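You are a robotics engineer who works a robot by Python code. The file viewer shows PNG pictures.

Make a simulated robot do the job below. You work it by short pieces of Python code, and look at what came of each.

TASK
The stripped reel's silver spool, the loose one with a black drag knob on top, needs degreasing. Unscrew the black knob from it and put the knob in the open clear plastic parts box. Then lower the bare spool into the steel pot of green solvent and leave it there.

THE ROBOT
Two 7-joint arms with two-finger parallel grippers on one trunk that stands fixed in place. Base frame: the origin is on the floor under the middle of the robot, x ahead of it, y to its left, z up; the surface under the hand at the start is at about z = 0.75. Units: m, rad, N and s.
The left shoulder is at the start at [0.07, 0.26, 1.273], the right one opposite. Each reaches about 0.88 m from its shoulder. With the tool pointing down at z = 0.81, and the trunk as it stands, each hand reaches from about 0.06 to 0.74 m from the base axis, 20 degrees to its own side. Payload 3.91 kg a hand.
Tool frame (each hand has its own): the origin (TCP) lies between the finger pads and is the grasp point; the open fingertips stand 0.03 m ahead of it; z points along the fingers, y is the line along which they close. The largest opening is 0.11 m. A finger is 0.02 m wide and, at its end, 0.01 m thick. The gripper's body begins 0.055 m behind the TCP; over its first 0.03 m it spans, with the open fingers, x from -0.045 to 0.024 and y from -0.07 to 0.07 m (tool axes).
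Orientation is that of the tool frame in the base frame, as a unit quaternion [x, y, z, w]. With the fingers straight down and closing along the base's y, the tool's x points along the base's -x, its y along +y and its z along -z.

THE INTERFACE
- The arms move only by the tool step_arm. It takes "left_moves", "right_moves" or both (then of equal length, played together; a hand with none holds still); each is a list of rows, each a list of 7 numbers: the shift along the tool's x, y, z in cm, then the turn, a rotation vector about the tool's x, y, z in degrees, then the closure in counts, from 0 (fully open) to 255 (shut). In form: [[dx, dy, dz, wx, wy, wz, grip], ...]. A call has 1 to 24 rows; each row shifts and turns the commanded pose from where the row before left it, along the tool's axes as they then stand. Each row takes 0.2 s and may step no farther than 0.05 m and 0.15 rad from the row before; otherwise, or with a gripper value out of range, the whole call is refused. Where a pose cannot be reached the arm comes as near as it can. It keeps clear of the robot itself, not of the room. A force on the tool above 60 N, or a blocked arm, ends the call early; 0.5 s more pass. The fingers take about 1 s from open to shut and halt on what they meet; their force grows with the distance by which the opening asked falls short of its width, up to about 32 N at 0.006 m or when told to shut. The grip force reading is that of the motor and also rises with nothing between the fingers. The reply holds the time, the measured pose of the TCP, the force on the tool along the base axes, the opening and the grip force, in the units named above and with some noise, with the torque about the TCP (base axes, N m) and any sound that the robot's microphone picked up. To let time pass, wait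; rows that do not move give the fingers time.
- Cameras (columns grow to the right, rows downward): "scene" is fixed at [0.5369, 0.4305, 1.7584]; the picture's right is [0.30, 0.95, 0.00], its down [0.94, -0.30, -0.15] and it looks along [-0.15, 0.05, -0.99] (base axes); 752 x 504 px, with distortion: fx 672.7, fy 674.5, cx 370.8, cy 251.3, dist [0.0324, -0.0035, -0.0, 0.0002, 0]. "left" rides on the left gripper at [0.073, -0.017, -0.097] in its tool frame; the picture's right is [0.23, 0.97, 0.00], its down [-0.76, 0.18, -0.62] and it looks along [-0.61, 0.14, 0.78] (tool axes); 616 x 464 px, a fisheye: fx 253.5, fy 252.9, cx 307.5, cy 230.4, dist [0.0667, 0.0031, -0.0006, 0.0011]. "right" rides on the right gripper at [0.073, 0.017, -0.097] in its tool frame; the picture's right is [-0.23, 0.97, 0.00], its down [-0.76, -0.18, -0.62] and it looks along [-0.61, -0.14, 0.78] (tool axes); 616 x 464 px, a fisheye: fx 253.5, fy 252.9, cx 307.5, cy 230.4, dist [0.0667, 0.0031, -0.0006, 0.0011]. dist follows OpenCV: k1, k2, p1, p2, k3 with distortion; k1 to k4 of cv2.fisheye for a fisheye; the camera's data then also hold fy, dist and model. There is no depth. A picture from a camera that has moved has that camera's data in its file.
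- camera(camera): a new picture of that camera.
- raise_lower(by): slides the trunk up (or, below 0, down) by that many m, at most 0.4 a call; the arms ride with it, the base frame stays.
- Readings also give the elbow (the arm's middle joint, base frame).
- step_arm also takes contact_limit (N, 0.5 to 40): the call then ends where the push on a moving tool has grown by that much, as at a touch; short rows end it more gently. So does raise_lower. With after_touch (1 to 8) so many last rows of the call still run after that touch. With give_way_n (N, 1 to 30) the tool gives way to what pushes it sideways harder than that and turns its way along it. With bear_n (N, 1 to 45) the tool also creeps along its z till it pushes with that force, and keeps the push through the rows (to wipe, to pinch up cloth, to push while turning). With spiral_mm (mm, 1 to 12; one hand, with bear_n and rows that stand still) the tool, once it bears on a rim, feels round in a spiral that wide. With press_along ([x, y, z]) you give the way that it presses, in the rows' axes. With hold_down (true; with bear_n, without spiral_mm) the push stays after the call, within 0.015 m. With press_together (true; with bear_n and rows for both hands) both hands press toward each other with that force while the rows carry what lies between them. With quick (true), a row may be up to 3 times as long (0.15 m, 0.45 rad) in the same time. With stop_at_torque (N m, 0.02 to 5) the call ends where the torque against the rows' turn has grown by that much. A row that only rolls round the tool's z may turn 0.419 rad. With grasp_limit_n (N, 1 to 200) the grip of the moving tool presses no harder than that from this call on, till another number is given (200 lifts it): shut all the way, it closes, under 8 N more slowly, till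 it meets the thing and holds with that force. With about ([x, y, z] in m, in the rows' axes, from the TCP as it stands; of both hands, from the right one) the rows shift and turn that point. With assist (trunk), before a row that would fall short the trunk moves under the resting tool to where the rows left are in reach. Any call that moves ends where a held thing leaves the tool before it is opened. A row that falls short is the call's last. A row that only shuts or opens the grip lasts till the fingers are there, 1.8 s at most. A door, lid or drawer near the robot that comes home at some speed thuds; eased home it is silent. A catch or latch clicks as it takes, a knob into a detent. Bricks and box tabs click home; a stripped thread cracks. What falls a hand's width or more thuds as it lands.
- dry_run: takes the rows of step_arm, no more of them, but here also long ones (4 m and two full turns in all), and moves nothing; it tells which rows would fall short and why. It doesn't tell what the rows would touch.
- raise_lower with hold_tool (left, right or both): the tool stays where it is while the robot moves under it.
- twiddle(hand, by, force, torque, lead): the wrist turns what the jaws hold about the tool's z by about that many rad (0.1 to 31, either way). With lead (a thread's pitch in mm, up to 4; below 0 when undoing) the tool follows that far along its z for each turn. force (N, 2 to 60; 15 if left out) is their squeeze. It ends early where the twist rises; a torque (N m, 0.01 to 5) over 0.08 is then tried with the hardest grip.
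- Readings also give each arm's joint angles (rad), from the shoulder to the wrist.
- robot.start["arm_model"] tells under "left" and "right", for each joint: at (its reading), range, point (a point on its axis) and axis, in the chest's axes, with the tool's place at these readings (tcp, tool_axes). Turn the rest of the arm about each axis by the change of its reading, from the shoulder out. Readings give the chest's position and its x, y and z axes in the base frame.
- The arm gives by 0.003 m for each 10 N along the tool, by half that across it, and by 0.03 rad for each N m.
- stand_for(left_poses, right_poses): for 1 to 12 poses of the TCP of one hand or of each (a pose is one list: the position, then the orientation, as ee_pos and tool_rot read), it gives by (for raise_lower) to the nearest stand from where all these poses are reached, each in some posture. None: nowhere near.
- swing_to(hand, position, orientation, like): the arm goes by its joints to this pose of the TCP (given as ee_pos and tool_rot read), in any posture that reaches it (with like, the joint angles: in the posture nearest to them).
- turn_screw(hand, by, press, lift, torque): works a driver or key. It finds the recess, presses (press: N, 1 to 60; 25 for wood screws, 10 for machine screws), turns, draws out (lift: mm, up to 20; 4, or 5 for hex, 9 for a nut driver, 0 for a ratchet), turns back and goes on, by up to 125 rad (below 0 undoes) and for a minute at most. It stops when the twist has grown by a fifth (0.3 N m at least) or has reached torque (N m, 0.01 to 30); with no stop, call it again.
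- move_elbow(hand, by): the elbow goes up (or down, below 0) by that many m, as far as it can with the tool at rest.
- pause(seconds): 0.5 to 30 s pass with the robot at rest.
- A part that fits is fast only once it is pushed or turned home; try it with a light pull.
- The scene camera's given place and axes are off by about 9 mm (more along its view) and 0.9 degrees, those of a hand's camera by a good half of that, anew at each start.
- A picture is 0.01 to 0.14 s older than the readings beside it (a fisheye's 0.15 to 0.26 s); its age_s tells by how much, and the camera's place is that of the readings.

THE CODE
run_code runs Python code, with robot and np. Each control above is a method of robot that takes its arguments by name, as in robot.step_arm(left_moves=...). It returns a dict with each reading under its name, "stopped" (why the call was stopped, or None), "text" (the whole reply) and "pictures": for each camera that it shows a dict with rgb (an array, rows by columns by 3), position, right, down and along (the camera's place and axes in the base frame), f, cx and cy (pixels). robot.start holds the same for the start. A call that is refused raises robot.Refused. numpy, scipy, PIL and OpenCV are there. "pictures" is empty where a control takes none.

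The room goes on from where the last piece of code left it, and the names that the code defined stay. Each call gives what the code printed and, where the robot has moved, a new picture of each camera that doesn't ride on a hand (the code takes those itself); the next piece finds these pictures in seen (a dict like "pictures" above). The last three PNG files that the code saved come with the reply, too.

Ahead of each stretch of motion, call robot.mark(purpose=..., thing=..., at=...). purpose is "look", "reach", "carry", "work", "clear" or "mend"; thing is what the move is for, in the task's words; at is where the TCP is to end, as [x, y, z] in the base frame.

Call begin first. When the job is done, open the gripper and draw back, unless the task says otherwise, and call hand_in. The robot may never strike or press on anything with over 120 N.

Request:
begin()

```text
The code runs in /workdir/runs/start0.
time: 0.0
left_ee_pos: [0.4305, 0.4641, 1.139]
left_tool_rot: [0.0, 1.0, 0.0, 0.001]
left_force: [-0.6, -0.3, -0.1]
left_wrist_torque: [-0.02, -0.01, 0.0]
left_opening: 0.1101
left_grasp_force: 0.2
left_joint angles: [-0.503, 2.236, 0.414, 1.995, -1.147, 0.438, 2.395]
left_elbow: [0.2131, 0.55, 1.473]
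right_ee_pos: [0.5172, 0.1018, 1.0833]
right_tool_rot: [0.0, 1.0, 0.0, 0.0]
right_force: [-0.6, 0.2, 0.8]
right_wrist_torque: [0.03, -0.01, -0.01]
right_opening: 0.11
right_grasp_force: 0.1
right_joint angles: [2.093, -0.372, -2.218, 1.265, -0.866, 0.698, -2.981]
right_elbow: [0.3763, -0.0972, 1.427]
trunk travel left (down, up): [-0.783, 0.157]
chest position: [0.0009, 0.0002, 1.2719]
chest axes: [[1.0, 0.0004, -0.0002], [-0.0004, 1.0, -0.0003], [0.0002, 0.0003, 1.0]]
at 0 s; pictures: scene
```

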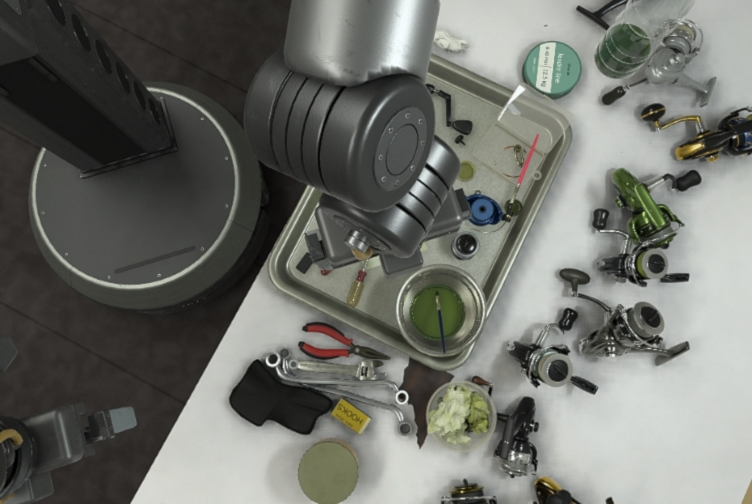

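```python
from PIL import Image
import cv2, json
print(robot.start.keys())
print(robot.start['text'] if 'text' in robot.start else '')
P={}
for c in ['scene','left','right']:
    r=robot.camera(camera=c)
    p=r['pictures'][c]; P[c]=p
    print(c,{k:v for k,v in p.items() if k!='rgb'})
im=Image.fromarray(P['scene']['rgb']).crop((380,40,620,380)).resize((960,1360),Image.LANCZOS); im.save('a.png')
Image.fromarray(P['left']['rgb']).resize((1232,928),Image.LANCZOS).save('b.png')
Image.fromarray(P['right']['rgb']).resize((1232,928),Image.LANCZOS).save('c.png')
print(robot.start['arm_model'])
```

```text
dict_keys(['stopped', 'text', 'time', 'left_ee_pos', 'left_tool_rot', 'left_force', 'left_wrist_torque', 'left_opening', 'left_grasp_force', 'left_joint angles', 'left_elbow', 'right_ee_pos', 'right_tool_rot', 'right_force', 'right_wrist_torque', 'right_opening', 'right_grasp_force', 'right_joint angles', 'right_elbow', 'trunk travel left (down, up)', 'chest position', 'chest axes', 'pictures', 'arm_model'])
time: 0.0
left_ee_pos: [0.4305, 0.4641, 1.139]
left_tool_rot: [0.0, 1.0, 0.0, 0.001]
left_force: [-0.6, -0.3, -0.1]
left_wrist_torque: [-0.02, -0.01, 0.0]
left_opening: 0.1101
left_grasp_force: 0.2
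left_joint angles: [-0.503, 2.236, 0.414, 1.995, -1.147, 0.438, 2.395]
left_elbow: [0.2131, 0.55, 1.473]
right_ee_pos: [0.5172, 0.1018, 1.0833]
right_tool_rot: [0.0, 1.0, 0.0, 0.0]
right_force: [-0.6, 0.2, 0.8]
right_wrist_torque: [0.03, -0.01, -0.01]
right_opening: 0.11
right_grasp_force: 0.1
right_joint angles: [2.093, -0.372, -2.218, 1.265, -0.866, 0.698, -2.981]
right_elbow: [0.3763, -0.0972, 1.427]
trunk travel left (down, up): [-0.783, 0.157]
chest position: [0.0009, 0.0002, 1.2719]
chest axes: [[1.0, 0.0004, -0.0002], [-0.0004, 1.0, -0.0003], [0.0002, 0.0003, 1.0]]
scene {'position': array([0.5369, 0.4305, 1.7584]), 'right': array([0.2989, 0.9543, 0.    ]), 'down': array([ 0.943 , -0.2954, -0.1536]), 'along': array([-0.1466,  0.0459, -0.9881]), 'f': 672.7, 'cx': 370.8, 'cy': 251.3, 'fy': 674.5, 'dist': array([ 0.0324, -0.0035, -0.    ,  0.0002,  0.    ]), 'model': 'radial', 'age_s': 0.03}
left {'position': array([0.3559, 0.4476, 1.2345]), 'right': array([-0.2273,  0.9738,  0.0012]), 'down': array([0.7619, 0.1771, 0.623 ]), 'along': array([ 0.6064,  0.1425, -0.7822]), 'f': 253.5, 'cx': 307.5, 'cy': 230.4, 'fy': 252.9, 'dist': array([ 0.0667,  0.0031, -0.0006,  0.0011]), 'model': 'fisheye', 'age_s': 0.183}
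right {'position': array([0.4454, 0.119 , 1.1796]), 'right': array([ 0.2282,  0.9736, -0.0011]), 'down': array([ 0.7615, -0.1777,  0.6233]), 'along': array([ 0.6067, -0.1432, -0.7819]), 'f': 253.5, 'cx': 307.5, 'cy': 230.4, 'fy': 252.9, 'dist': array([ 0.0667,  0.0031, -0.0006,  0.0011]), 'model': 'fisheye', 'age_s': 0.2}
{'left': {'at': [-0.503, 2.23577, 0.41329, 1.99543, -1.14651, 0.4386, 2.39529], 'range': [[-1.15192, 2.96706], [-0.40143, 2.56563], [-2.56563, 2.56563], [0.03491, 2.51327], [-1.46608, 1.46608], [-2.00713, 2.00713], [-3.00197, 3.00197]], 'point': [[0.0698, 0.1874, 0.0001], [0.0698, 0.2598, 0.0002], [0.1035, 0.3491, 0.0616], [0.2119, 0.5498, 0.1997], [0.406, 0.4413, 0.1264], [0.4302, 0.4637, 0.0562], [0.4302, 0.4637, 0.0012]], 'axis': [[0.0, -1.0, -0.0003], [0.8762, 0.0001, -0.4819], [-0.2973, -0.7868, -0.5409], [0.0046, 0.5653, -0.8249], [-0.6643, -0.6149, -0.4251], [-0.6793, 0.7339, 0.0], [-0.0003, -0.0003, 1.0]], 'slides': [False, False, False, False, False, False, False], 'tcp': [0.4302, 0.4637, -0.1338], 'tool_axes': [[-1.0, -0.0005, -0.0003], [-0.0005, 1.0, 0.0003], [0.0003, 0.0003, -1.0]]}, 'right': {'at': [2.09178, -0.37141, -2.21884, 1.26554, -0.86481, 0.69866, -2.9812], 'range': [[-1.15192, 2.96706], [-0.40143, 2.56563], [-2.56563, 2.56563], [0.03491, 2.51327], [-1.46608, 1.46608], [-2.00713, 2.00713], [-3.00197, 3.00197]], 'point': [[0.0698, -0.1882, 0.0], [0.0698, -0.2605, 0.0], [0.1615, -0.2193, 0.0527], [0.3771, -0.1002, 0.1549], [0.4679, 0.0934, 0.0595], [0.5171, 0.1014, 0.0002], [0.5171, 0.1014, -0.0548]], 'axis': [[0.0, -1.0, -0.0003], [0.4979, 0.0002, -0.8672], [0.8081, 0.3628, 0.464], [-0.587, 0.5622, 0.5826], [0.7558, 0.1226, 0.6432], [-0.16, 0.9871, -0.0002], [0.0, -0.0002, -1.0]], 'slides': [False, False, False, False, False, False,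 False], 'tcp': [0.5171, 0.1013, -0.1898], 'tool_axes': [[-1.0, -0.0003, 0.0], [-0.0003, 1.0, -0.0002], [0.0, -0.0002, -1.0]]}}
at 0 s; pictures: a.png, b.png, c.png
```

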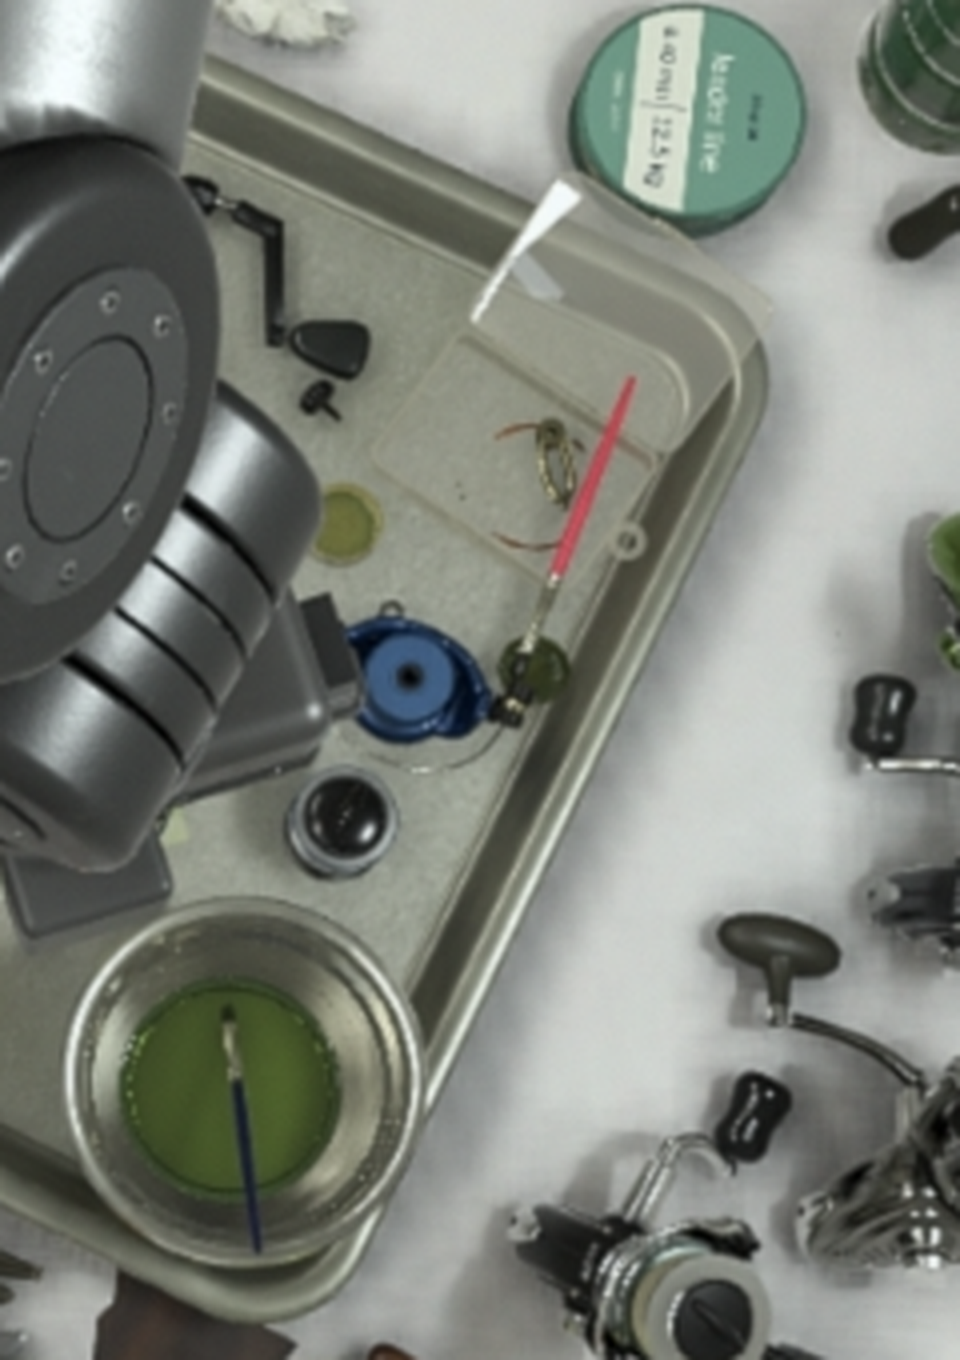

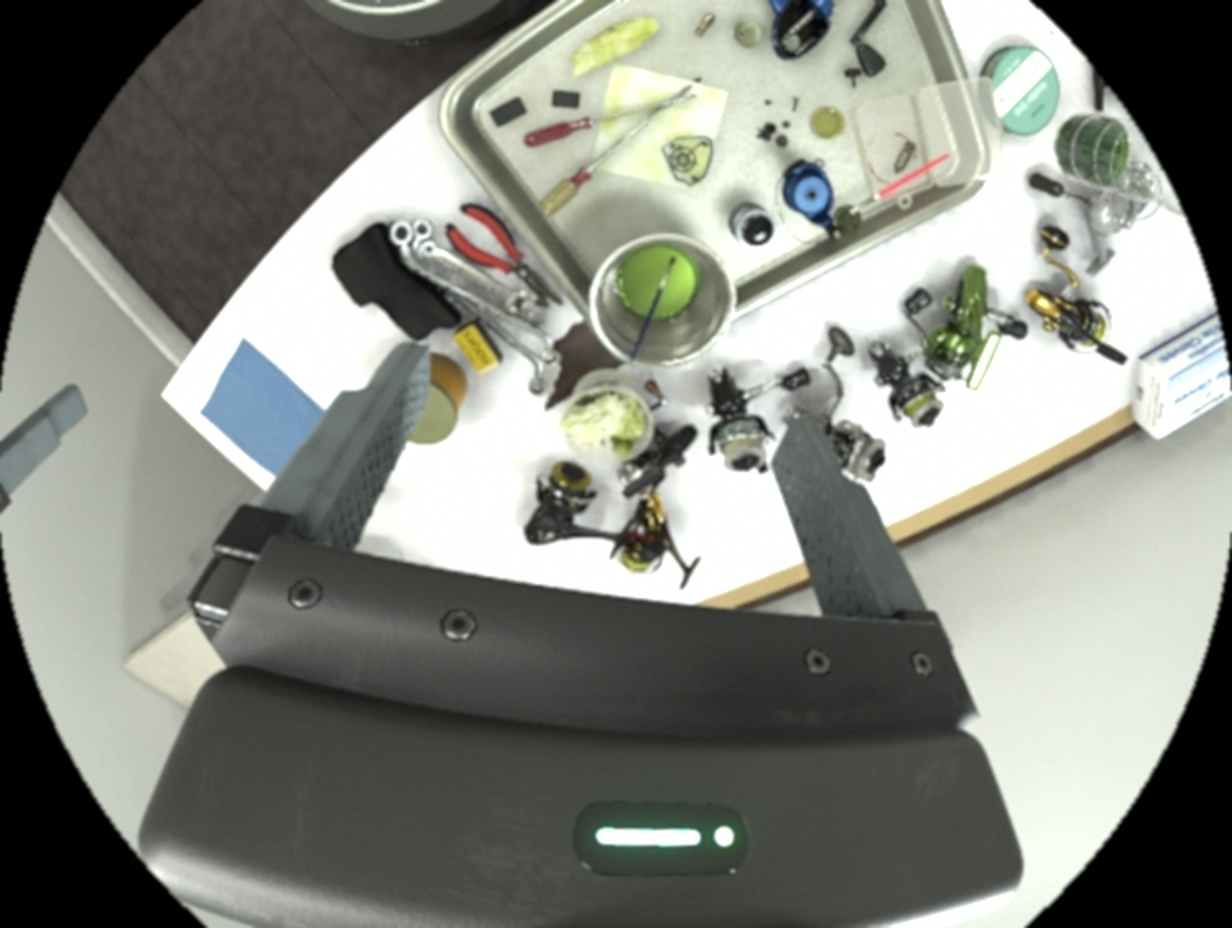

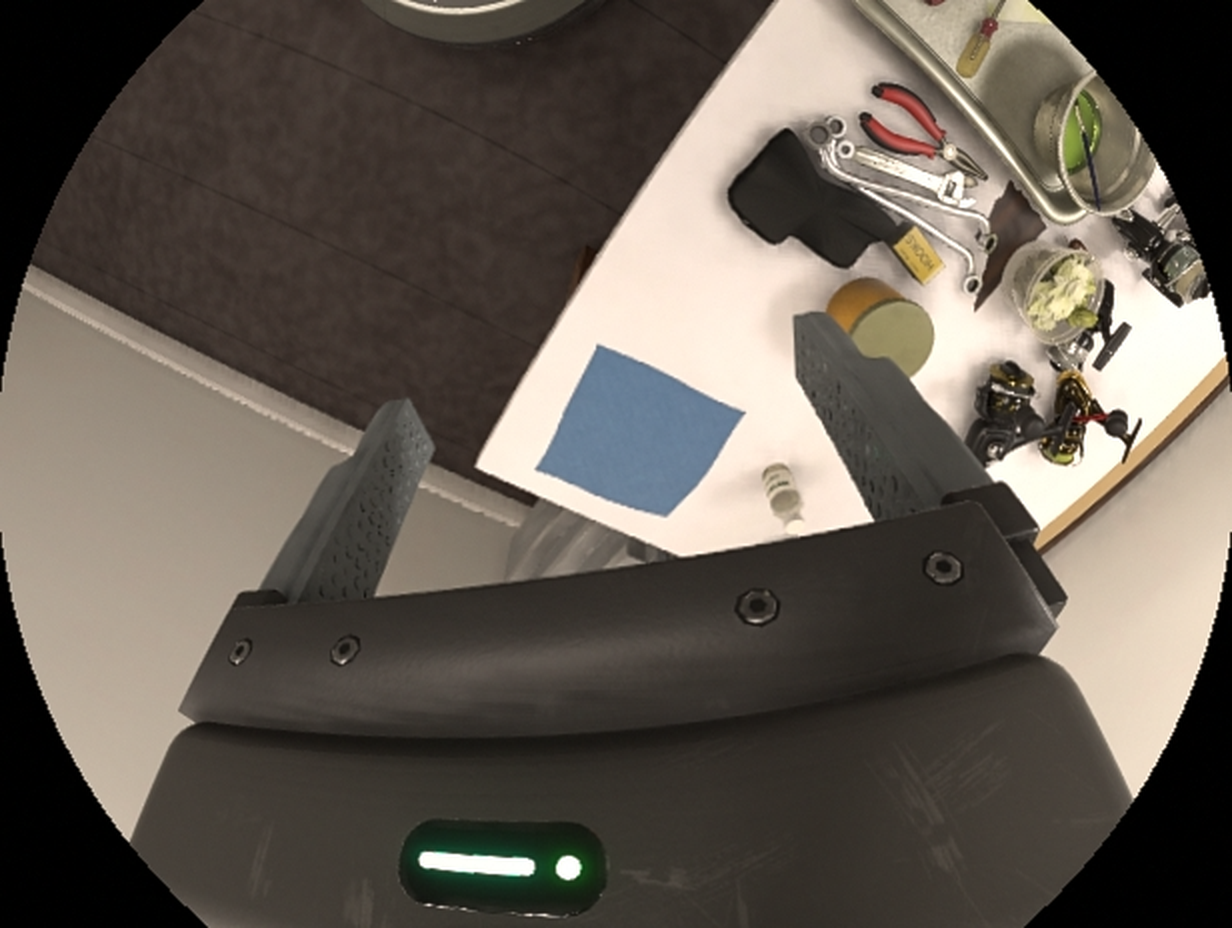

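```python
from scipy.spatial.transform import Rotation as Rot, Slerp
np.set_printoptions(precision=4,suppress=True)
def Kof(p): return np.array([[p['f'],0,p['cx']],[0,p['fy'],p['cy']],[0,0,1.]])
def Rof(p): return np.stack([p['right'],p['down'],p['along']],1)
def ray(p,u,v):
    pt=np.array([[[u,v]]],float)
    if p['model']=='fisheye': q=cv2.fisheye.undistortPoints(pt,Kof(p),np.array(p['dist'],float))
    else: q=cv2.undistortPoints(pt,Kof(p),np.array(p['dist'],float))
    d=Rof(p)@np.array([q[0,0,0],q[0,0,1],1]); return np.array(p['position']),d/np.linalg.norm(d)
def onz(p,u,v,z):
    o,d=ray(p,u,v); return o+d*(z-o[2])/d[2]
def proj(p,X):
    X=np.atleast_2d(np.array(X,float)); c=(X-p['position'])@Rof(p)
    k=p['dist']
    if p['model']=='fisheye':
        r=np.hypot(c[:,0],c[:,1]); th=np.arctan2(r,c[:,2])
        td=th*(1+k[0]*th**2+k[1]*th**4+k[2]*th**6+k[3]*th**8)
        x=c[:,0]/(r+1e-12)*td; y=c[:,1]/(r+1e-12)*td
    else:
        a=c[:,0]/c[:,2]; b=c[:,1]/c[:,2]; r2=a*a+b*b; s=1+k[0]*r2+k[1]*r2*r2+k[4]*r2**3
        x=a*s+2*k[2]*a*b+k[3]*(r2+2*a*a); y=b*s+k[2]*(r2+2*b*b)+2*k[3]*a*b
    return np.stack([p['f']*x+p['cx'],p['fy']*y+p['cy']],1)
def tri(*obs):
    A=np.zeros((3,3));b=np.zeros(3);L=[]
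    for p,u,v in obs:
        o,d=ray(p,u,v); M=np.eye(3)-np.outer(d,d); A+=M;b+=M@o;L.append((o,M))
    X=np.linalg.solve(A,b); return X,[float(np.linalg.norm(M@(X-o))) for o,M in L]
def shot(c,n=6):
    ps=[robot.camera(camera=c)['pictures'][c] for i in range(n)]
    p=dict(ps[-1]); p['rgb']=np.mean([q['rgb'] for q in ps],0).round().astype(np.uint8)
    for k in ['position','right','down','along']: p[k]=np.mean([q[k] for q in ps],0)
    return p
def crop(p,box,s,name,grid=10,pts=None,gamma=1):
    x0,y0,x1,y1=box
    a=p['rgb'][y0:y1,x0:x1]
    a=(255*(a/255.)**gamma).astype(np.uint8)
    a=cv2.resize(a,None,fx=s,fy=s,interpolation=cv2.INTER_CUBIC).copy()
    for x in range((x0//grid+1)*grid,x1,grid):
        X=int((x-x0+.5)*s); cv2.line(a,(X,0),(X,8),(255,0,0),1); cv2.putText(a,str(x),(X-12,20),0,0.35,(255,0,0),1)
    for y in range((y0//grid+1)*grid,y1,grid):
        Y=int((y-y0+.5)*s); cv2.line(a,(0,Y),(8,Y),(255,0,0),1); cv2.putText(a,str(y),(10,Y+4),0,0.35,(255,0,0),1)
    if pts is not None:
        for u,v in proj(p,pts): cv2.circle(a,(int((u-x0+.5)*s),int((v-y0+.5)*s)),1,(255,0,255),-1)
    Image.fromarray(a).save(name)
S0=shot('scene',10);L0=shot('left',10);R0=shot('right',10)
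crop(S0,(435,190,515,275),12,'a.png',gamma=.7)
crop(L0,(350,70,435,135),12,'b.png',gamma=.8)
crop(R0,(490,0,600,125),8,'c.png')
```

```text
at 0 s; pictures: a.png, b.png, c.png
```

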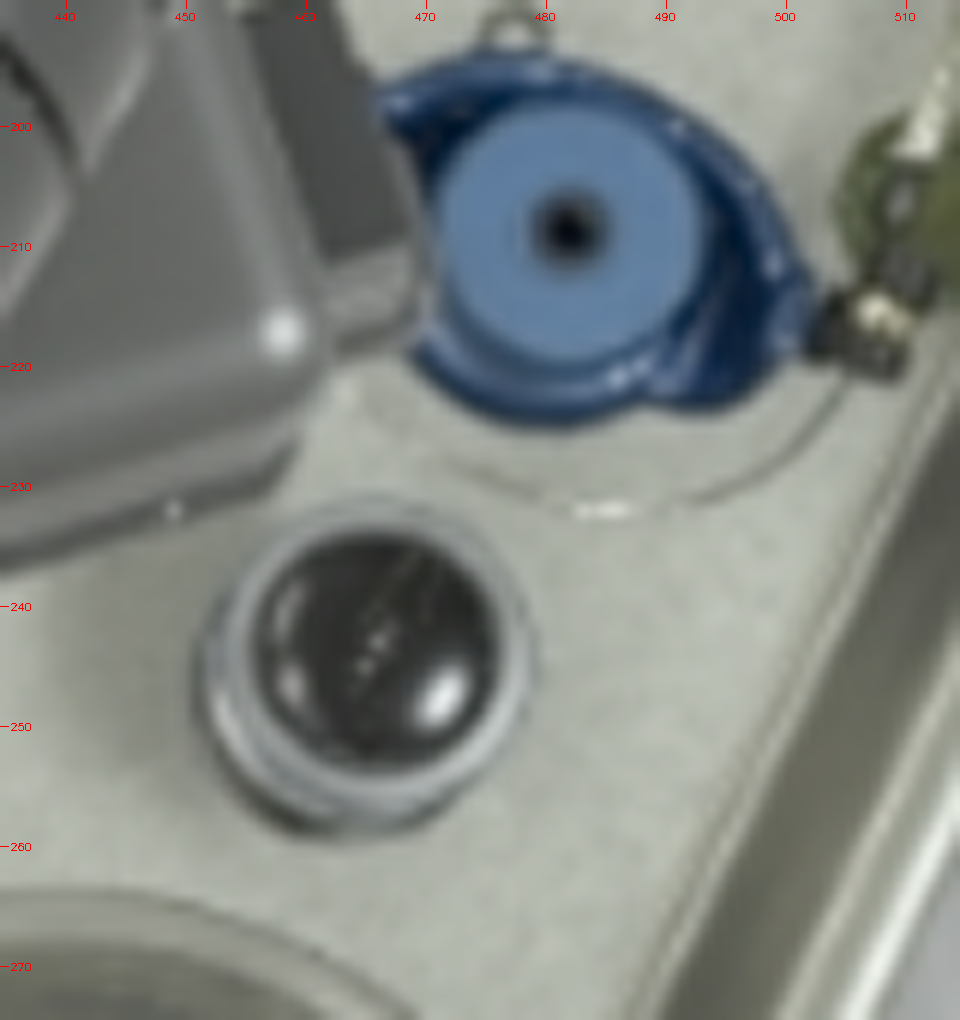

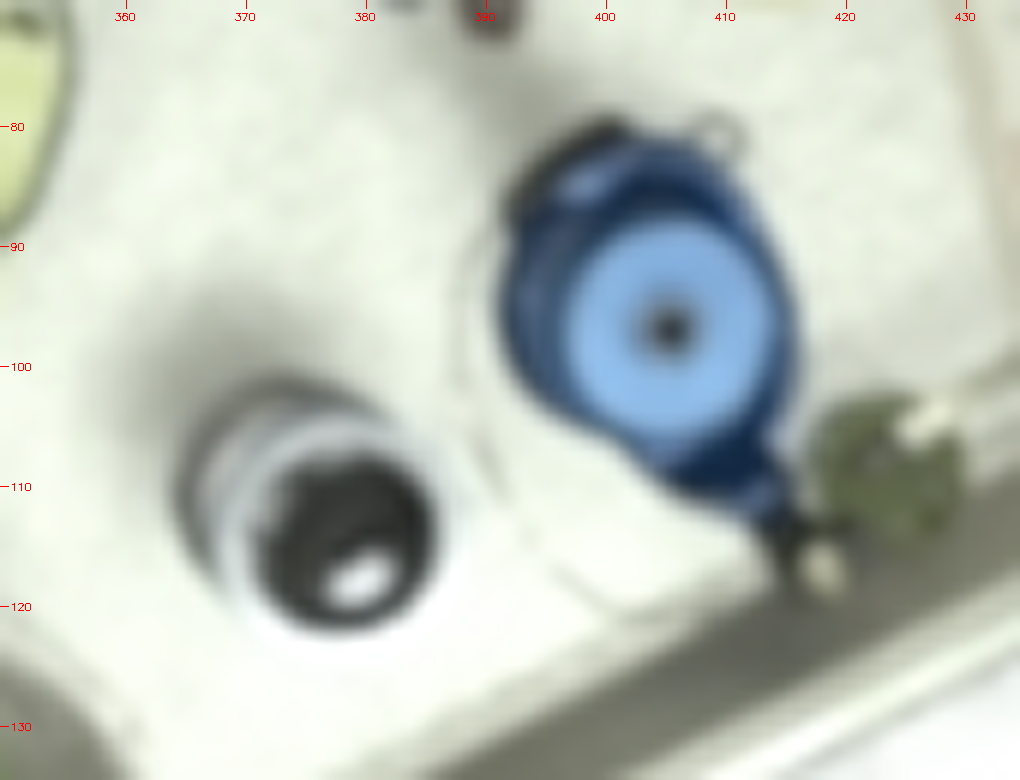

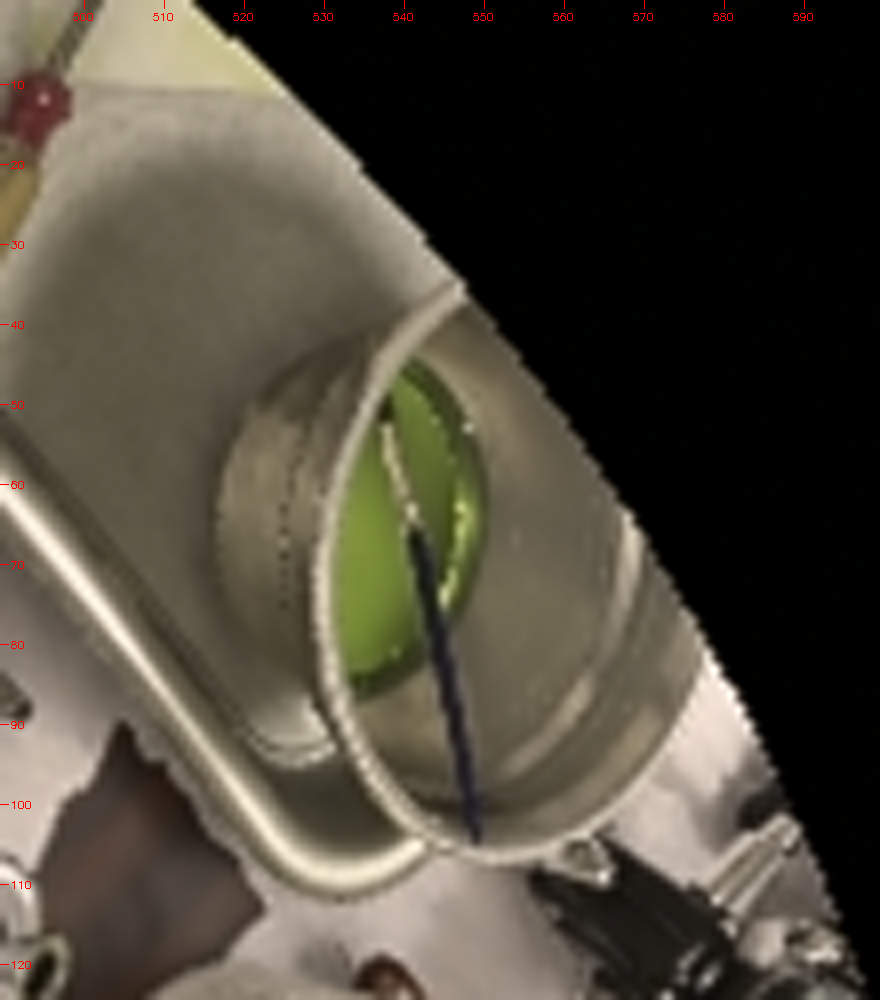

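```python
print('knob',tri((S0,465.8,243.8),(L0,378.2,114.5)))
print('rotor',tri((S0,481.8,208.6),(L0,405.3,97)))
print('brush end',tri((S0,444.3,352),(L0,316,179),(R0,549,104.5)))
print('brush ferrule',tri((S0,439,310),(L0,329.5,145),(R0,541.3,65.5)))
def ortho(p,z,x0,x1,y0,y1,res=0.0005,name=None,grid=0.05,gamma=1):
    # picture: up = +x, left = +y
    xs=np.arange(x1,x0,-res); ys=np.arange(y1,y0,-res)
    X,Y=np.meshgrid(xs,ys,indexing='ij')
    uv=proj(p,np.stack([X.ravel(),Y.ravel(),np.full(X.size,z)],1)).astype(np.float32).reshape(X.shape+(2,))
    a=cv2.remap(p['rgb'],uv[...,0],uv[...,1],cv2.INTER_CUBIC)
    a=(255*(a/255.)**gamma).astype(np.uint8)
    if name:
        b=a.copy()
        for x in np.arange(np.ceil(x0/grid)*grid,x1,grid):
            i=int(round((x1-x)/res)); b[min(i,b.shape[0]-1),::4]=(255,0,0); cv2.putText(b,'x%.3f'%x,(2,i-2),0,0.4,(255,0,0),1)
        for y in np.arange(np.ceil(y0/grid)*grid,y1,grid):
            j=int(round((y1-y)/res)); b[::4,min(j,b.shape[1]-1)]=(255,0,0); cv2.putText(b,'y%.3f'%y,(j+2,12),0,0.4,(255,0,0),1)
        Image.fromarray(b).save(name)
    return a
ortho(S0,.75,0.1,0.7,0.15,0.85,0.0006,'a.png');ortho(L0,.75,0.1,0.7,0.15,0.85,0.0006,'b.png');ortho(R0,.75,0.1,0.7,0.15,0.85,0.0006,'c.png');
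```

```text
knob (array([0.4233, 0.6109, 0.7488]), [0.008542249651679169, 0.008542249651679143])
rotor (array([0.3751, 0.6602, 0.7192]), [0.007499287115456131, 0.007499287115456153])
brush end (array([0.5605, 0.5215, 0.8087]), [0.008602874658166183, 0.009126871598840569, 0.0038452569147305717])
brush ferrule (array([0.5013, 0.5362, 0.7655]), [0.010226456955940691, 0.010919928415595262, 0.00662141822779365])
at 0 s; pictures: a.png, b.png, c.png
```

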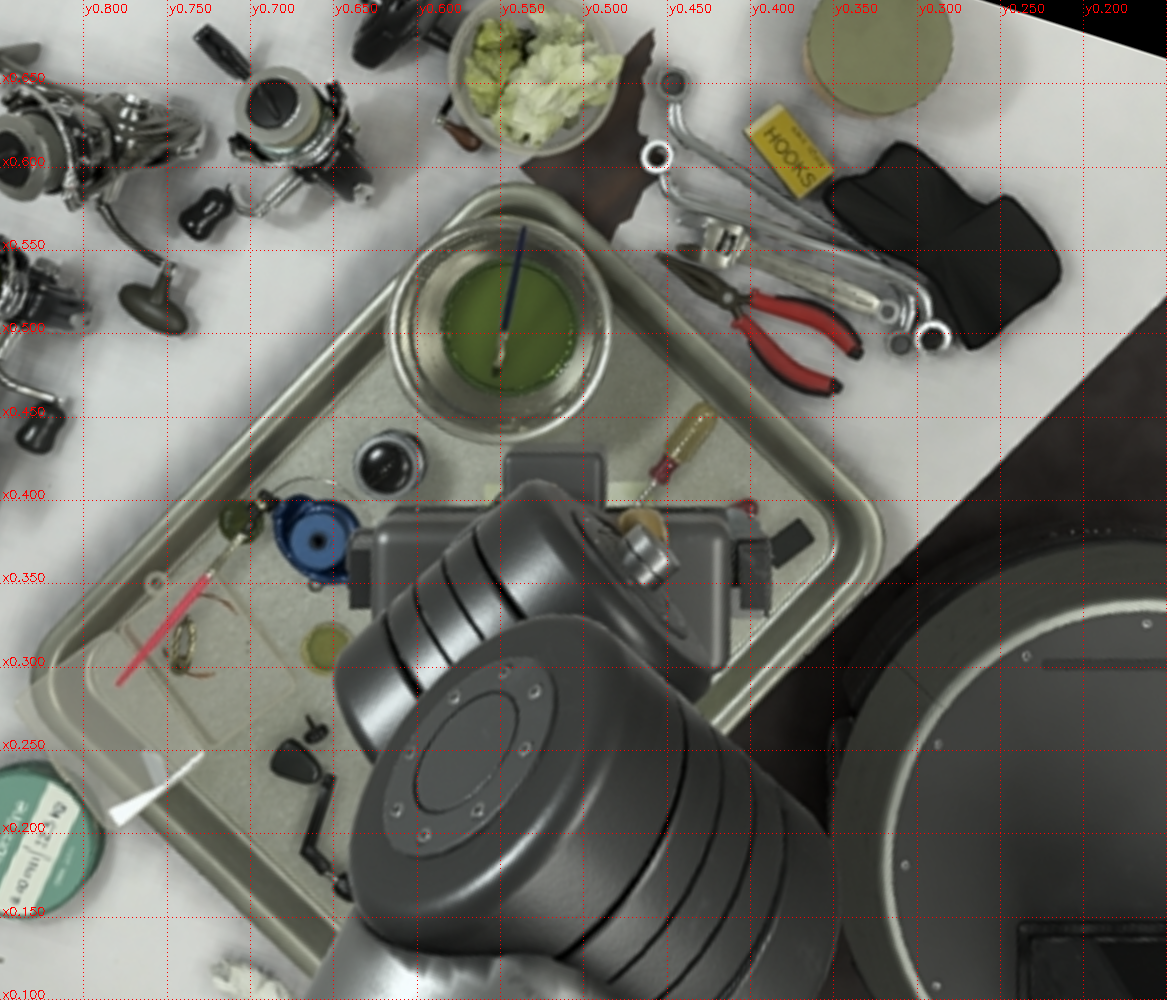

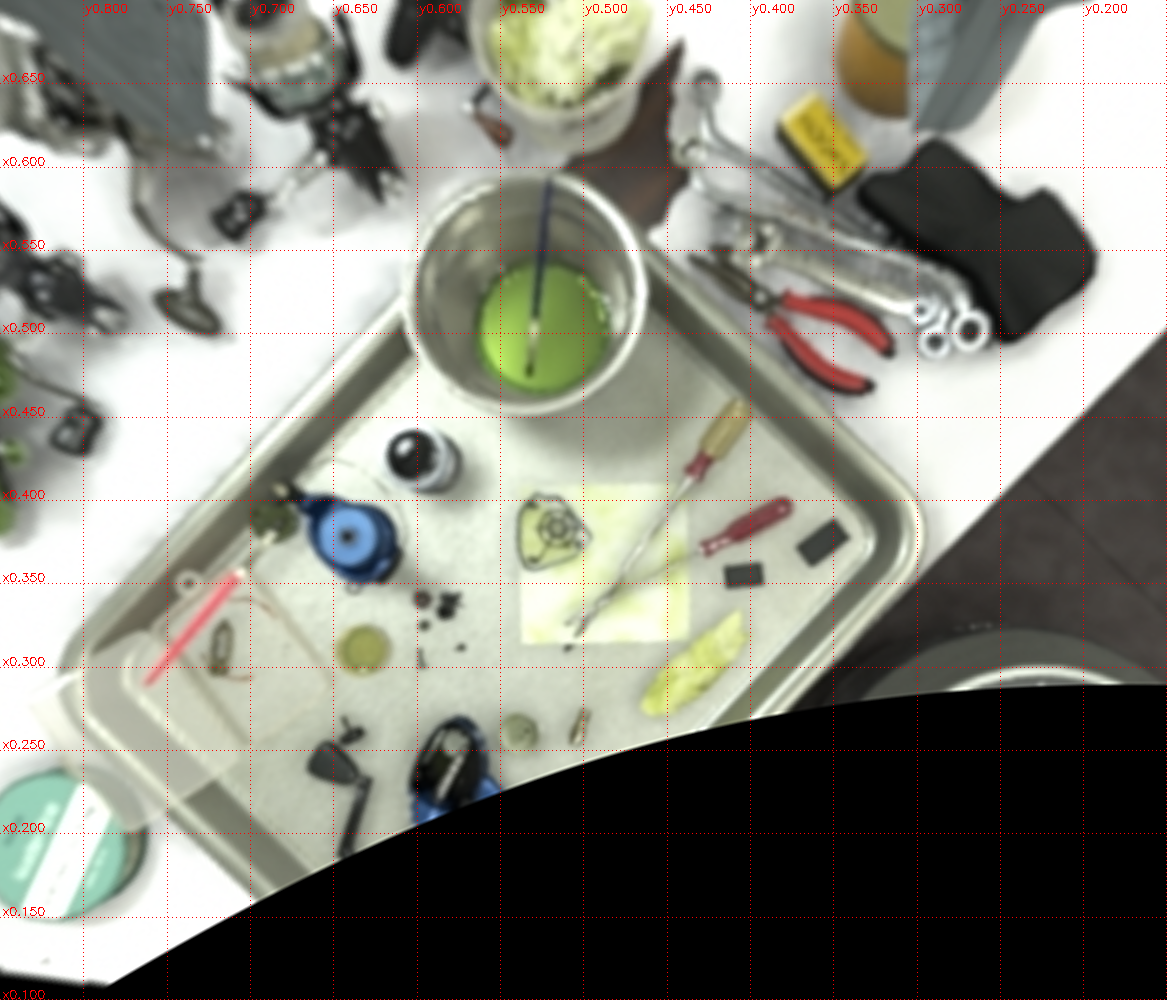

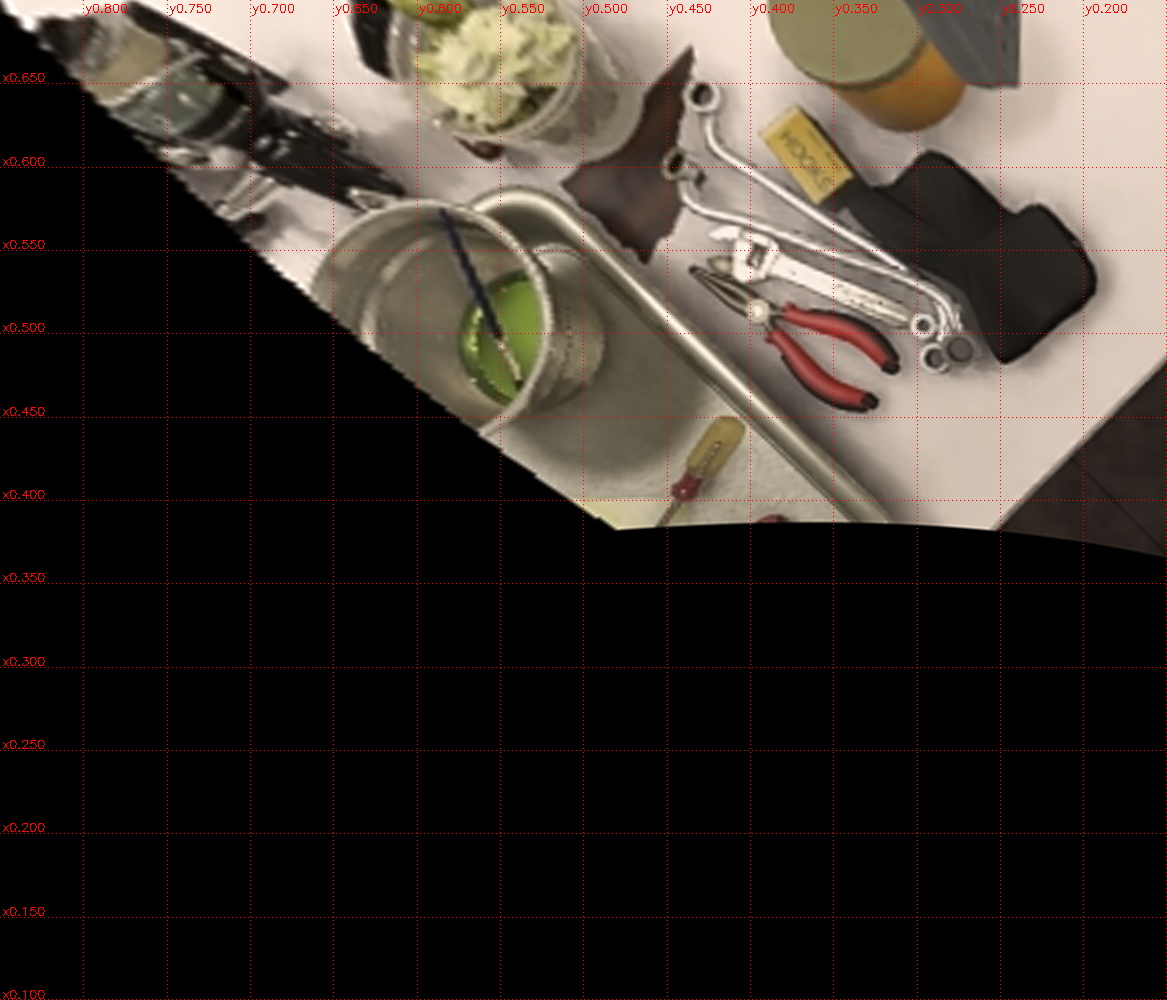

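```python
ST=dict(robot.start)
def upd(r):
    for k,v in r.items():
        if k!='pictures': ST[k]=v
    return r
def pose(h): return np.array(ST[h+'_ee_pos']),Rot.from_quat(ST[h+'_tool_rot'])
DOWN=Rot.from_quat([0,1,0,0])
def down(yaw): return Rot.from_euler('z',yaw,degrees=True)*DOWN
def side(yaw,pitch=0):  # tool z points along azimuth yaw, pitched down by pitch; camera (tool x) on top
    z=np.array([np.cos(np.radians(yaw))*np.cos(np.radians(pitch)),np.sin(np.radians(yaw))*np.cos(np.radians(pitch)),-np.sin(np.radians(pitch))])
    y=np.cross(z,[0,0,1]); y/=np.linalg.norm(y); x=np.cross(y,z)
    return Rot.from_matrix(np.stack([x,y,z],1))
def cnt(w): return float(np.clip(255*(1-w/0.11),0,255))
G={'left':0.,'right':0.}
CMD={h:(pose(h)[0],DOWN) for h in ['left','right']}
def rows_from(p0,R0_,ps,Rs,gs):
    rows=[];p,R=p0,R0_
    for q,Q,g in zip(ps,Rs,gs):
        d=R.inv().apply(q-p)*100; w=(R.inv()*Q).as_rotvec(degrees=True)
        rows.append([*map(float,d),*map(float,w),float(round(g))]); p,R=q,Q
    return rows
def ease(n):
    v=np.minimum(np.minimum(np.arange(1,n+1),np.arange(n,0,-1)),3.)-0.3
    return np.cumsum(v)/v.sum()
def path(h,p1,R1=None,g=None,via=(),n=None,step=0.035,astep=0.12,start=None):
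    p0,Ra=start or CMD[h]; R1=Ra if R1 is None else R1; g=G[h] if g is None else g
    C=np.array([p0,*via,p1],float); t=np.linspace(0,1,400)
    from scipy.special import comb
    m=len(C)-1; B=sum(comb(m,i)*((1-t)**(m-i)*t**i)[:,None]*C[i] for i in range(m+1))
    s=np.r_[0,np.cumsum(np.linalg.norm(np.diff(B,axis=0),axis=1))]+t*1e-9; ang=(Ra.inv()*R1).magnitude()
    if n is None:
        n=1
        while np.diff(np.r_[0,ease(n)]).max()*max(s[-1]/step,ang/astep)>1: n+=1
    e=ease(n); ps=np.stack([np.interp(e*s[-1],s,B[:,k]) for k in range(3)],1)
    rv=(Ra.inv()*R1).as_rotvec(); Rs=[Ra*Rot.from_rotvec(rv*x) for x in e]
    gs=[G[h]+(g-G[h])*min(1,(i+1)/max(1,min(n,4))) for i in range(n)]
    return rows_from(p0,Ra,ps,Rs,gs),(np.array(p1,float),R1,g)
def run(left=None,right=None,show=True,**kw):
    a={}
    if left: a['left_moves']=left[0]
    if right: a['right_moves']=right[0]
    r=upd(robot.step_arm(**a,**kw))
    for h,x in (('left',left),('right',right)):
        if x:
            CMD[h]=(x[1][0],x[1][1]) if not r['stopped'] else pose(h); G[h]=x[1][2]
    if show: print(r['text'])
    return r
def P7(p,R): return [*map(float,p),*map(float,R.as_quat())]
print(robot.stand_for(right_poses=[P7([.42,.595,.78],side(68,15))]))
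print(robot.stand_for(left_poses=[P7([.42,.595,.81],down(-45)),P7([.295,.69,.79],down(-45)),P7([.5,.51,.80],down(-90))]))
for H in ([.42,.25,.92],[.42,.30,.92],[.42,.35,.92],[.42,.40,.92],[.42,.3,1.0]):
  for yw in (60,90):
    print(H,yw,robot.stand_for(left_poses=[P7(np.add(H,[0,0,.055]),down(-45))],right_poses=[P7(H,side(yw))])['text'],'|',robot.stand_for(right_poses=[P7(H,side(yw)*Rot.from_euler('z',180,degrees=True))])['text'])
x=path('left',[.42,.595,.90],down(-45),cnt(.06))
print(len(x[0]),robot.dry_run(left_moves=x[0]))
```

```text
{'stopped': None, 'text': 'by: None', 'by': None, 'pictures': {}}
{'stopped': None, 'text': 'by: -0.1', 'by': -0.1, 'pictures': {}}
[0.42, 0.25, 0.92] 60 by: 0.0 | by: 0.0
[0.42, 0.25, 0.92] 90 by: -0.1 | by: -0.1
[0.42, 0.3, 0.92] 60 by: -0.1 | by: -0.1
[0.42, 0.3, 0.92] 90 by: -0.2 | by: -0.2
[0.42, 0.35, 0.92] 60 by: -0.2 | by: -0.3
[0.42, 0.35, 0.92] 90 by: -0.3 | by: -0.3
[0.42, 0.4, 0.92] 60 by: None | by: None
[0.42, 0.4, 0.92] 90 by: -0.3 | by: -0.3
[0.42, 0.3, 1.0] 60 by: 0.0 | by: 0.0
[0.42, 0.3, 1.0] 90 by: -0.1 | by: -0.1
11 {'stopped': None, 'text': 'every row is in reach', 'every row is in reach': '', 'pictures': {}}
at 0 s; pictures: scene
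```

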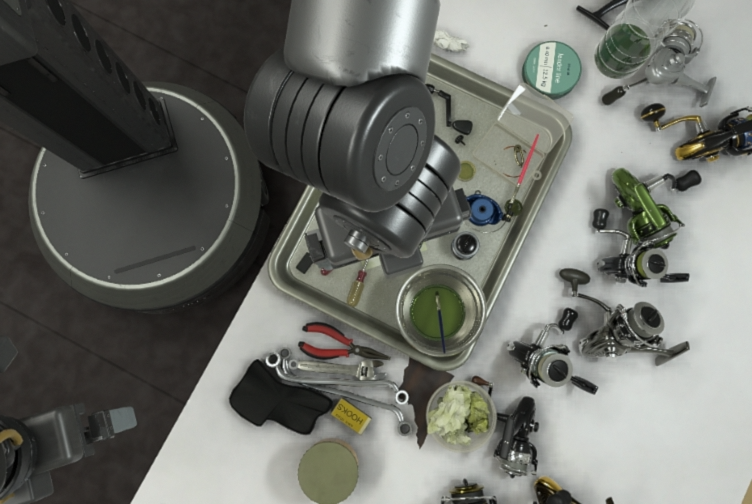

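```python
from scipy.optimize import least_squares
AM=robot.start['arm_model']
def fk(h,q,cz=None,pts=False):
    m=AM[h]; cz=ST['chest position'][2] if cz is None else cz
    R=np.eye(3); t=np.zeros(3); J=[]
    for i in range(7):
        a=np.array(m['axis'][i]); a=a/np.linalg.norm(a); p=np.array(m['point'][i])
        J.append(R@p+t+[0,0,cz])
        Ri=Rot.from_rotvec(a*(q[i]-m['at'][i])).as_matrix()
        t=t+R@(p-Ri@p); R=R@Ri
    P=R@np.array(m['tcp'])+t+[0,0,cz]; Q=Rot.from_matrix(R@np.array(m['tool_axes']).T)
    return (P,Q,np.array(J)) if pts else (P,Q)
def ik(h,p,R,q0,cz=None,w=0.003):
    rg=np.array(AM[h]['range'])
    def f(q):
        P,Q=fk(h,q,cz); return np.r_[(P-p)*3,(Q*R.inv()).as_rotvec(),w*(q-q0)]
    s=least_squares(f,np.clip(q0,rg[:,0]+.031,rg[:,1]-.031),bounds=(rg[:,0]+.03,rg[:,1]-.03))
    return s.x,np.linalg.norm(s.fun[:6])
print(fk('left',ST['left_joint angles'])[0],fk('right',ST['right_joint angles'])[0])
cz=1.272-.15
for nm,p,R in [('spool',[.42,.595,.81],down(-45)),('box',[.295,.69,.79],down(-45)),('pot',[.5,.51,.80],down(-90)),('pot',[.5,.51,.80],down(0)),('H',[.42,.28,.98],down(-45)),('H',[.42,.28,.98],down(-90))]:
    print(nm,ik('left',np.array(p),R,np.array(ST['left_joint angles']),cz))
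rng=np.random.default_rng(0)
for H,yw,pt in [([.42,.28,.93],70,0),([.42,.25,.93],70,0),([.42,.25,.93],90,0),([.42,.25,.93],45,0)]:
  for roll in (0,180):
    R=side(yw,pt)*Rot.from_euler('z',roll,degrees=True)
    q=np.array(ST['right_joint angles']); p0=pose('right')[0]-[0,0,.15]; rv=(DOWN.inv()*R).as_rotvec(); es=[]
    for s in np.linspace(0,1,15)[1:]:
        q,e=ik('right',p0+(np.array(H)-p0)*s,DOWN*Rot.from_rotvec(rv*s),q,cz); es.append(e)
    print(H,yw,roll,'ang',np.degrees(np.linalg.norm(rv)).round(),q.round(2),round(max(es),3),round(e,3),fk('right',q,cz,True)[2][3])
```

```text
[0.4305 0.4638 1.1384] [0.5173 0.1016 1.0828]
spool (array([-0.8382,  2.0991,  0.1194,  1.6741, -0.7572,  0.2698,  1.27  ]), np.float64(1.8290052387349642e-05))
box (array([-0.4404,  1.9853, -0.5342,  1.6671, -0.5439,  0.2911,  1.0241]), np.float64(3.316939870673968e-05))
pot (array([-1.0393,  2.3988,  0.1869,  1.626 , -0.5544,  0.3362,  0.7852]), np.float64(2.39333265101555e-05))
pot (array([-1.0982,  2.2855,  0.419 ,  1.6016, -0.7809,  0.2814,  2.2513]), np.float64(1.2248024495397056e-05))
H (array([-0.6971,  2.5356,  0.7418,  2.2587, -0.952 ,  0.3832,  2.2619]), np.float64(6.6026141234925715e-06))
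H (array([-0.6972,  2.5356,  0.7421,  2.2588, -0.9522,  0.3832,  1.4767]), np.float64(1.0600790692426943e-05))
[0.42, 0.28, 0.93] 70 0 ang 132.0 [ 0.93 -0.06 -1.57  1.71  0.23 -0.48 -2.3 ] 0.0 0.0 [ 0.37   -0.2059  0.8961]
[0.42, 0.28, 0.93] 70 180 ang 109.0 [ 1.6  -0.37 -1.91  2.17 -1.44 -1.73 -2.97] 0.44 0.44 [ 0.4119 -0.096   1.1204]
[0.42, 0.25, 0.93] 70 0 ang 132.0 [ 0.92  0.02 -1.56  1.8   0.23 -0.49 -2.3 ] 0.0 0.0 [ 0.3716 -0.2355  0.893 ]
[0.42, 0.25, 0.93] 70 180 ang 109.0 [ 1.64 -0.37 -2.02  2.19 -1.44 -1.8  -2.85] 0.384 0.384 [ 0.4124 -0.0971  1.1316]
[0.42, 0.25, 0.93] 90 0 ang 120.0 [ 0.99  0.05 -1.45  1.66 -0.12 -0.04 -2.14] 0.0 0.0 [ 0.3886 -0.2488  0.9162]
[0.42, 0.25, 0.93] 90 180 ang 120.0 [ 1.75 -0.37 -2.16  2.35 -1.44 -1.98 -2.67] 0.6 0.6 [ 0.4105 -0.0992  1.1673]
[0.42, 0.25, 0.93] 45 0 ang 149.0 [ 0.85 -0.2  -1.8   1.76  1.05 -0.83 -2.83] 0.0 0.0 [ 0.3398 -0.1545  0.8771]
[0.42, 0.25, 0.93] 45 180 ang 98.0 [ 1.5  -0.37 -1.91  1.94 -1.44 -1.73 -2.97] 0.173 0.173 [ 0.4103 -0.0959  1.0884]
at 0 s; pictures: none, as the robot has not moved
```

```python
robot.mark(purpose='reach',thing='black drag knob on the silver spool',at=[.42,.595,.81])
r=upd(robot.raise_lower(by=-0.15)); print(r['text'])
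CMD={h:(pose(h)[0],DOWN) for h in ['left','right']}
L1=shot('left',8); R1=shot('right',6)
r=run(left=path('left',[.42,.595,.885],down(-45),cnt(.06)))
L2=shot('left',8); S2=shot('scene',8)
crop(L1,(0,0,616,464),2,'a.png',grid=50)
crop(L2,(0,0,616,464),2,'b.png',grid=50)
```

```text
time: 2.5
left_ee_pos: [0.4299, 0.4654, 0.9886]
left_tool_rot: [-0.001, 1.0, 0.0, 0.001]
left_force: [0.8, 0.2, -0.8]
left_wrist_torque: [0.02, -0.02, -0.01]
left_opening: 0.1101
left_grasp_force: 0.1
left_joint angles: [-0.501, 2.234, 0.414, 1.995, -1.148, 0.44, 2.395]
left_elbow: [0.2122, 0.5525, 1.3211]
right_ee_pos: [0.5162, 0.1017, 0.9337]
right_tool_rot: [0.0, 1.0, -0.001, 0.0]
right_force: [-0.5, 0.6, -0.1]
right_wrist_torque: [0.01, -0.02, -0.03]
right_opening: 0.11
right_grasp_force: 0.0
right_joint angles: [2.094, -0.37, -2.218, 1.267, -0.864, 0.7, -2.981]
right_elbow: [0.3796, -0.1029, 1.2772]
trunk travel left (down, up): [-0.633, 0.307]
chest position: [0.0003, -0.0, 1.1238]
chest axes: [[1.0, 0.0, 0.0001], [0.0, 1.0, -0.0001], [-0.0001, 0.0001, 1.0]]
time: 4.7
left_ee_pos: [0.4214, 0.5944, 0.8852]
left_tool_rot: [0.382, 0.924, 0.001, -0.002]
left_force: [-0.9, 0.2, -0.2]
left_wrist_torque: [0.01, -0.01, -0.02]
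left_opening: 0.0597
left_grasp_force: 0.0
left_joint angles: [-0.62, 2.087, 0.138, 1.709, -0.979, 0.337, 1.229]
left_elbow: [0.2075, 0.5873, 1.2629]
right_ee_pos: [0.5167, 0.102, 0.9324]
right_tool_rot: [0.0, 1.0, -0.001, 0.0]
right_force: [-0.1, -0.4, -1.1]
right_wrist_torque: [0.0, 0.02, 0.01]
right_opening: 0.11
right_grasp_force: 0.1
right_joint angles: [2.093, -0.372, -2.22, 1.267, -0.864, 0.7, -2.981]
right_elbow: [0.3796, -0.1029, 1.2772]
left joints allow a turn about the tool's z of: [4.538, -1.745]
trunk travel left (down, up): [-0.633, 0.307]
chest position: [0.0005, 0.0002, 1.1237]
chest axes: [[1.0, 0.0, -0.0001], [0.0, 1.0, -0.0003], [0.0001, 0.0003, 1.0]]
at 5 s; pictures: scene, a.png, b.png
```

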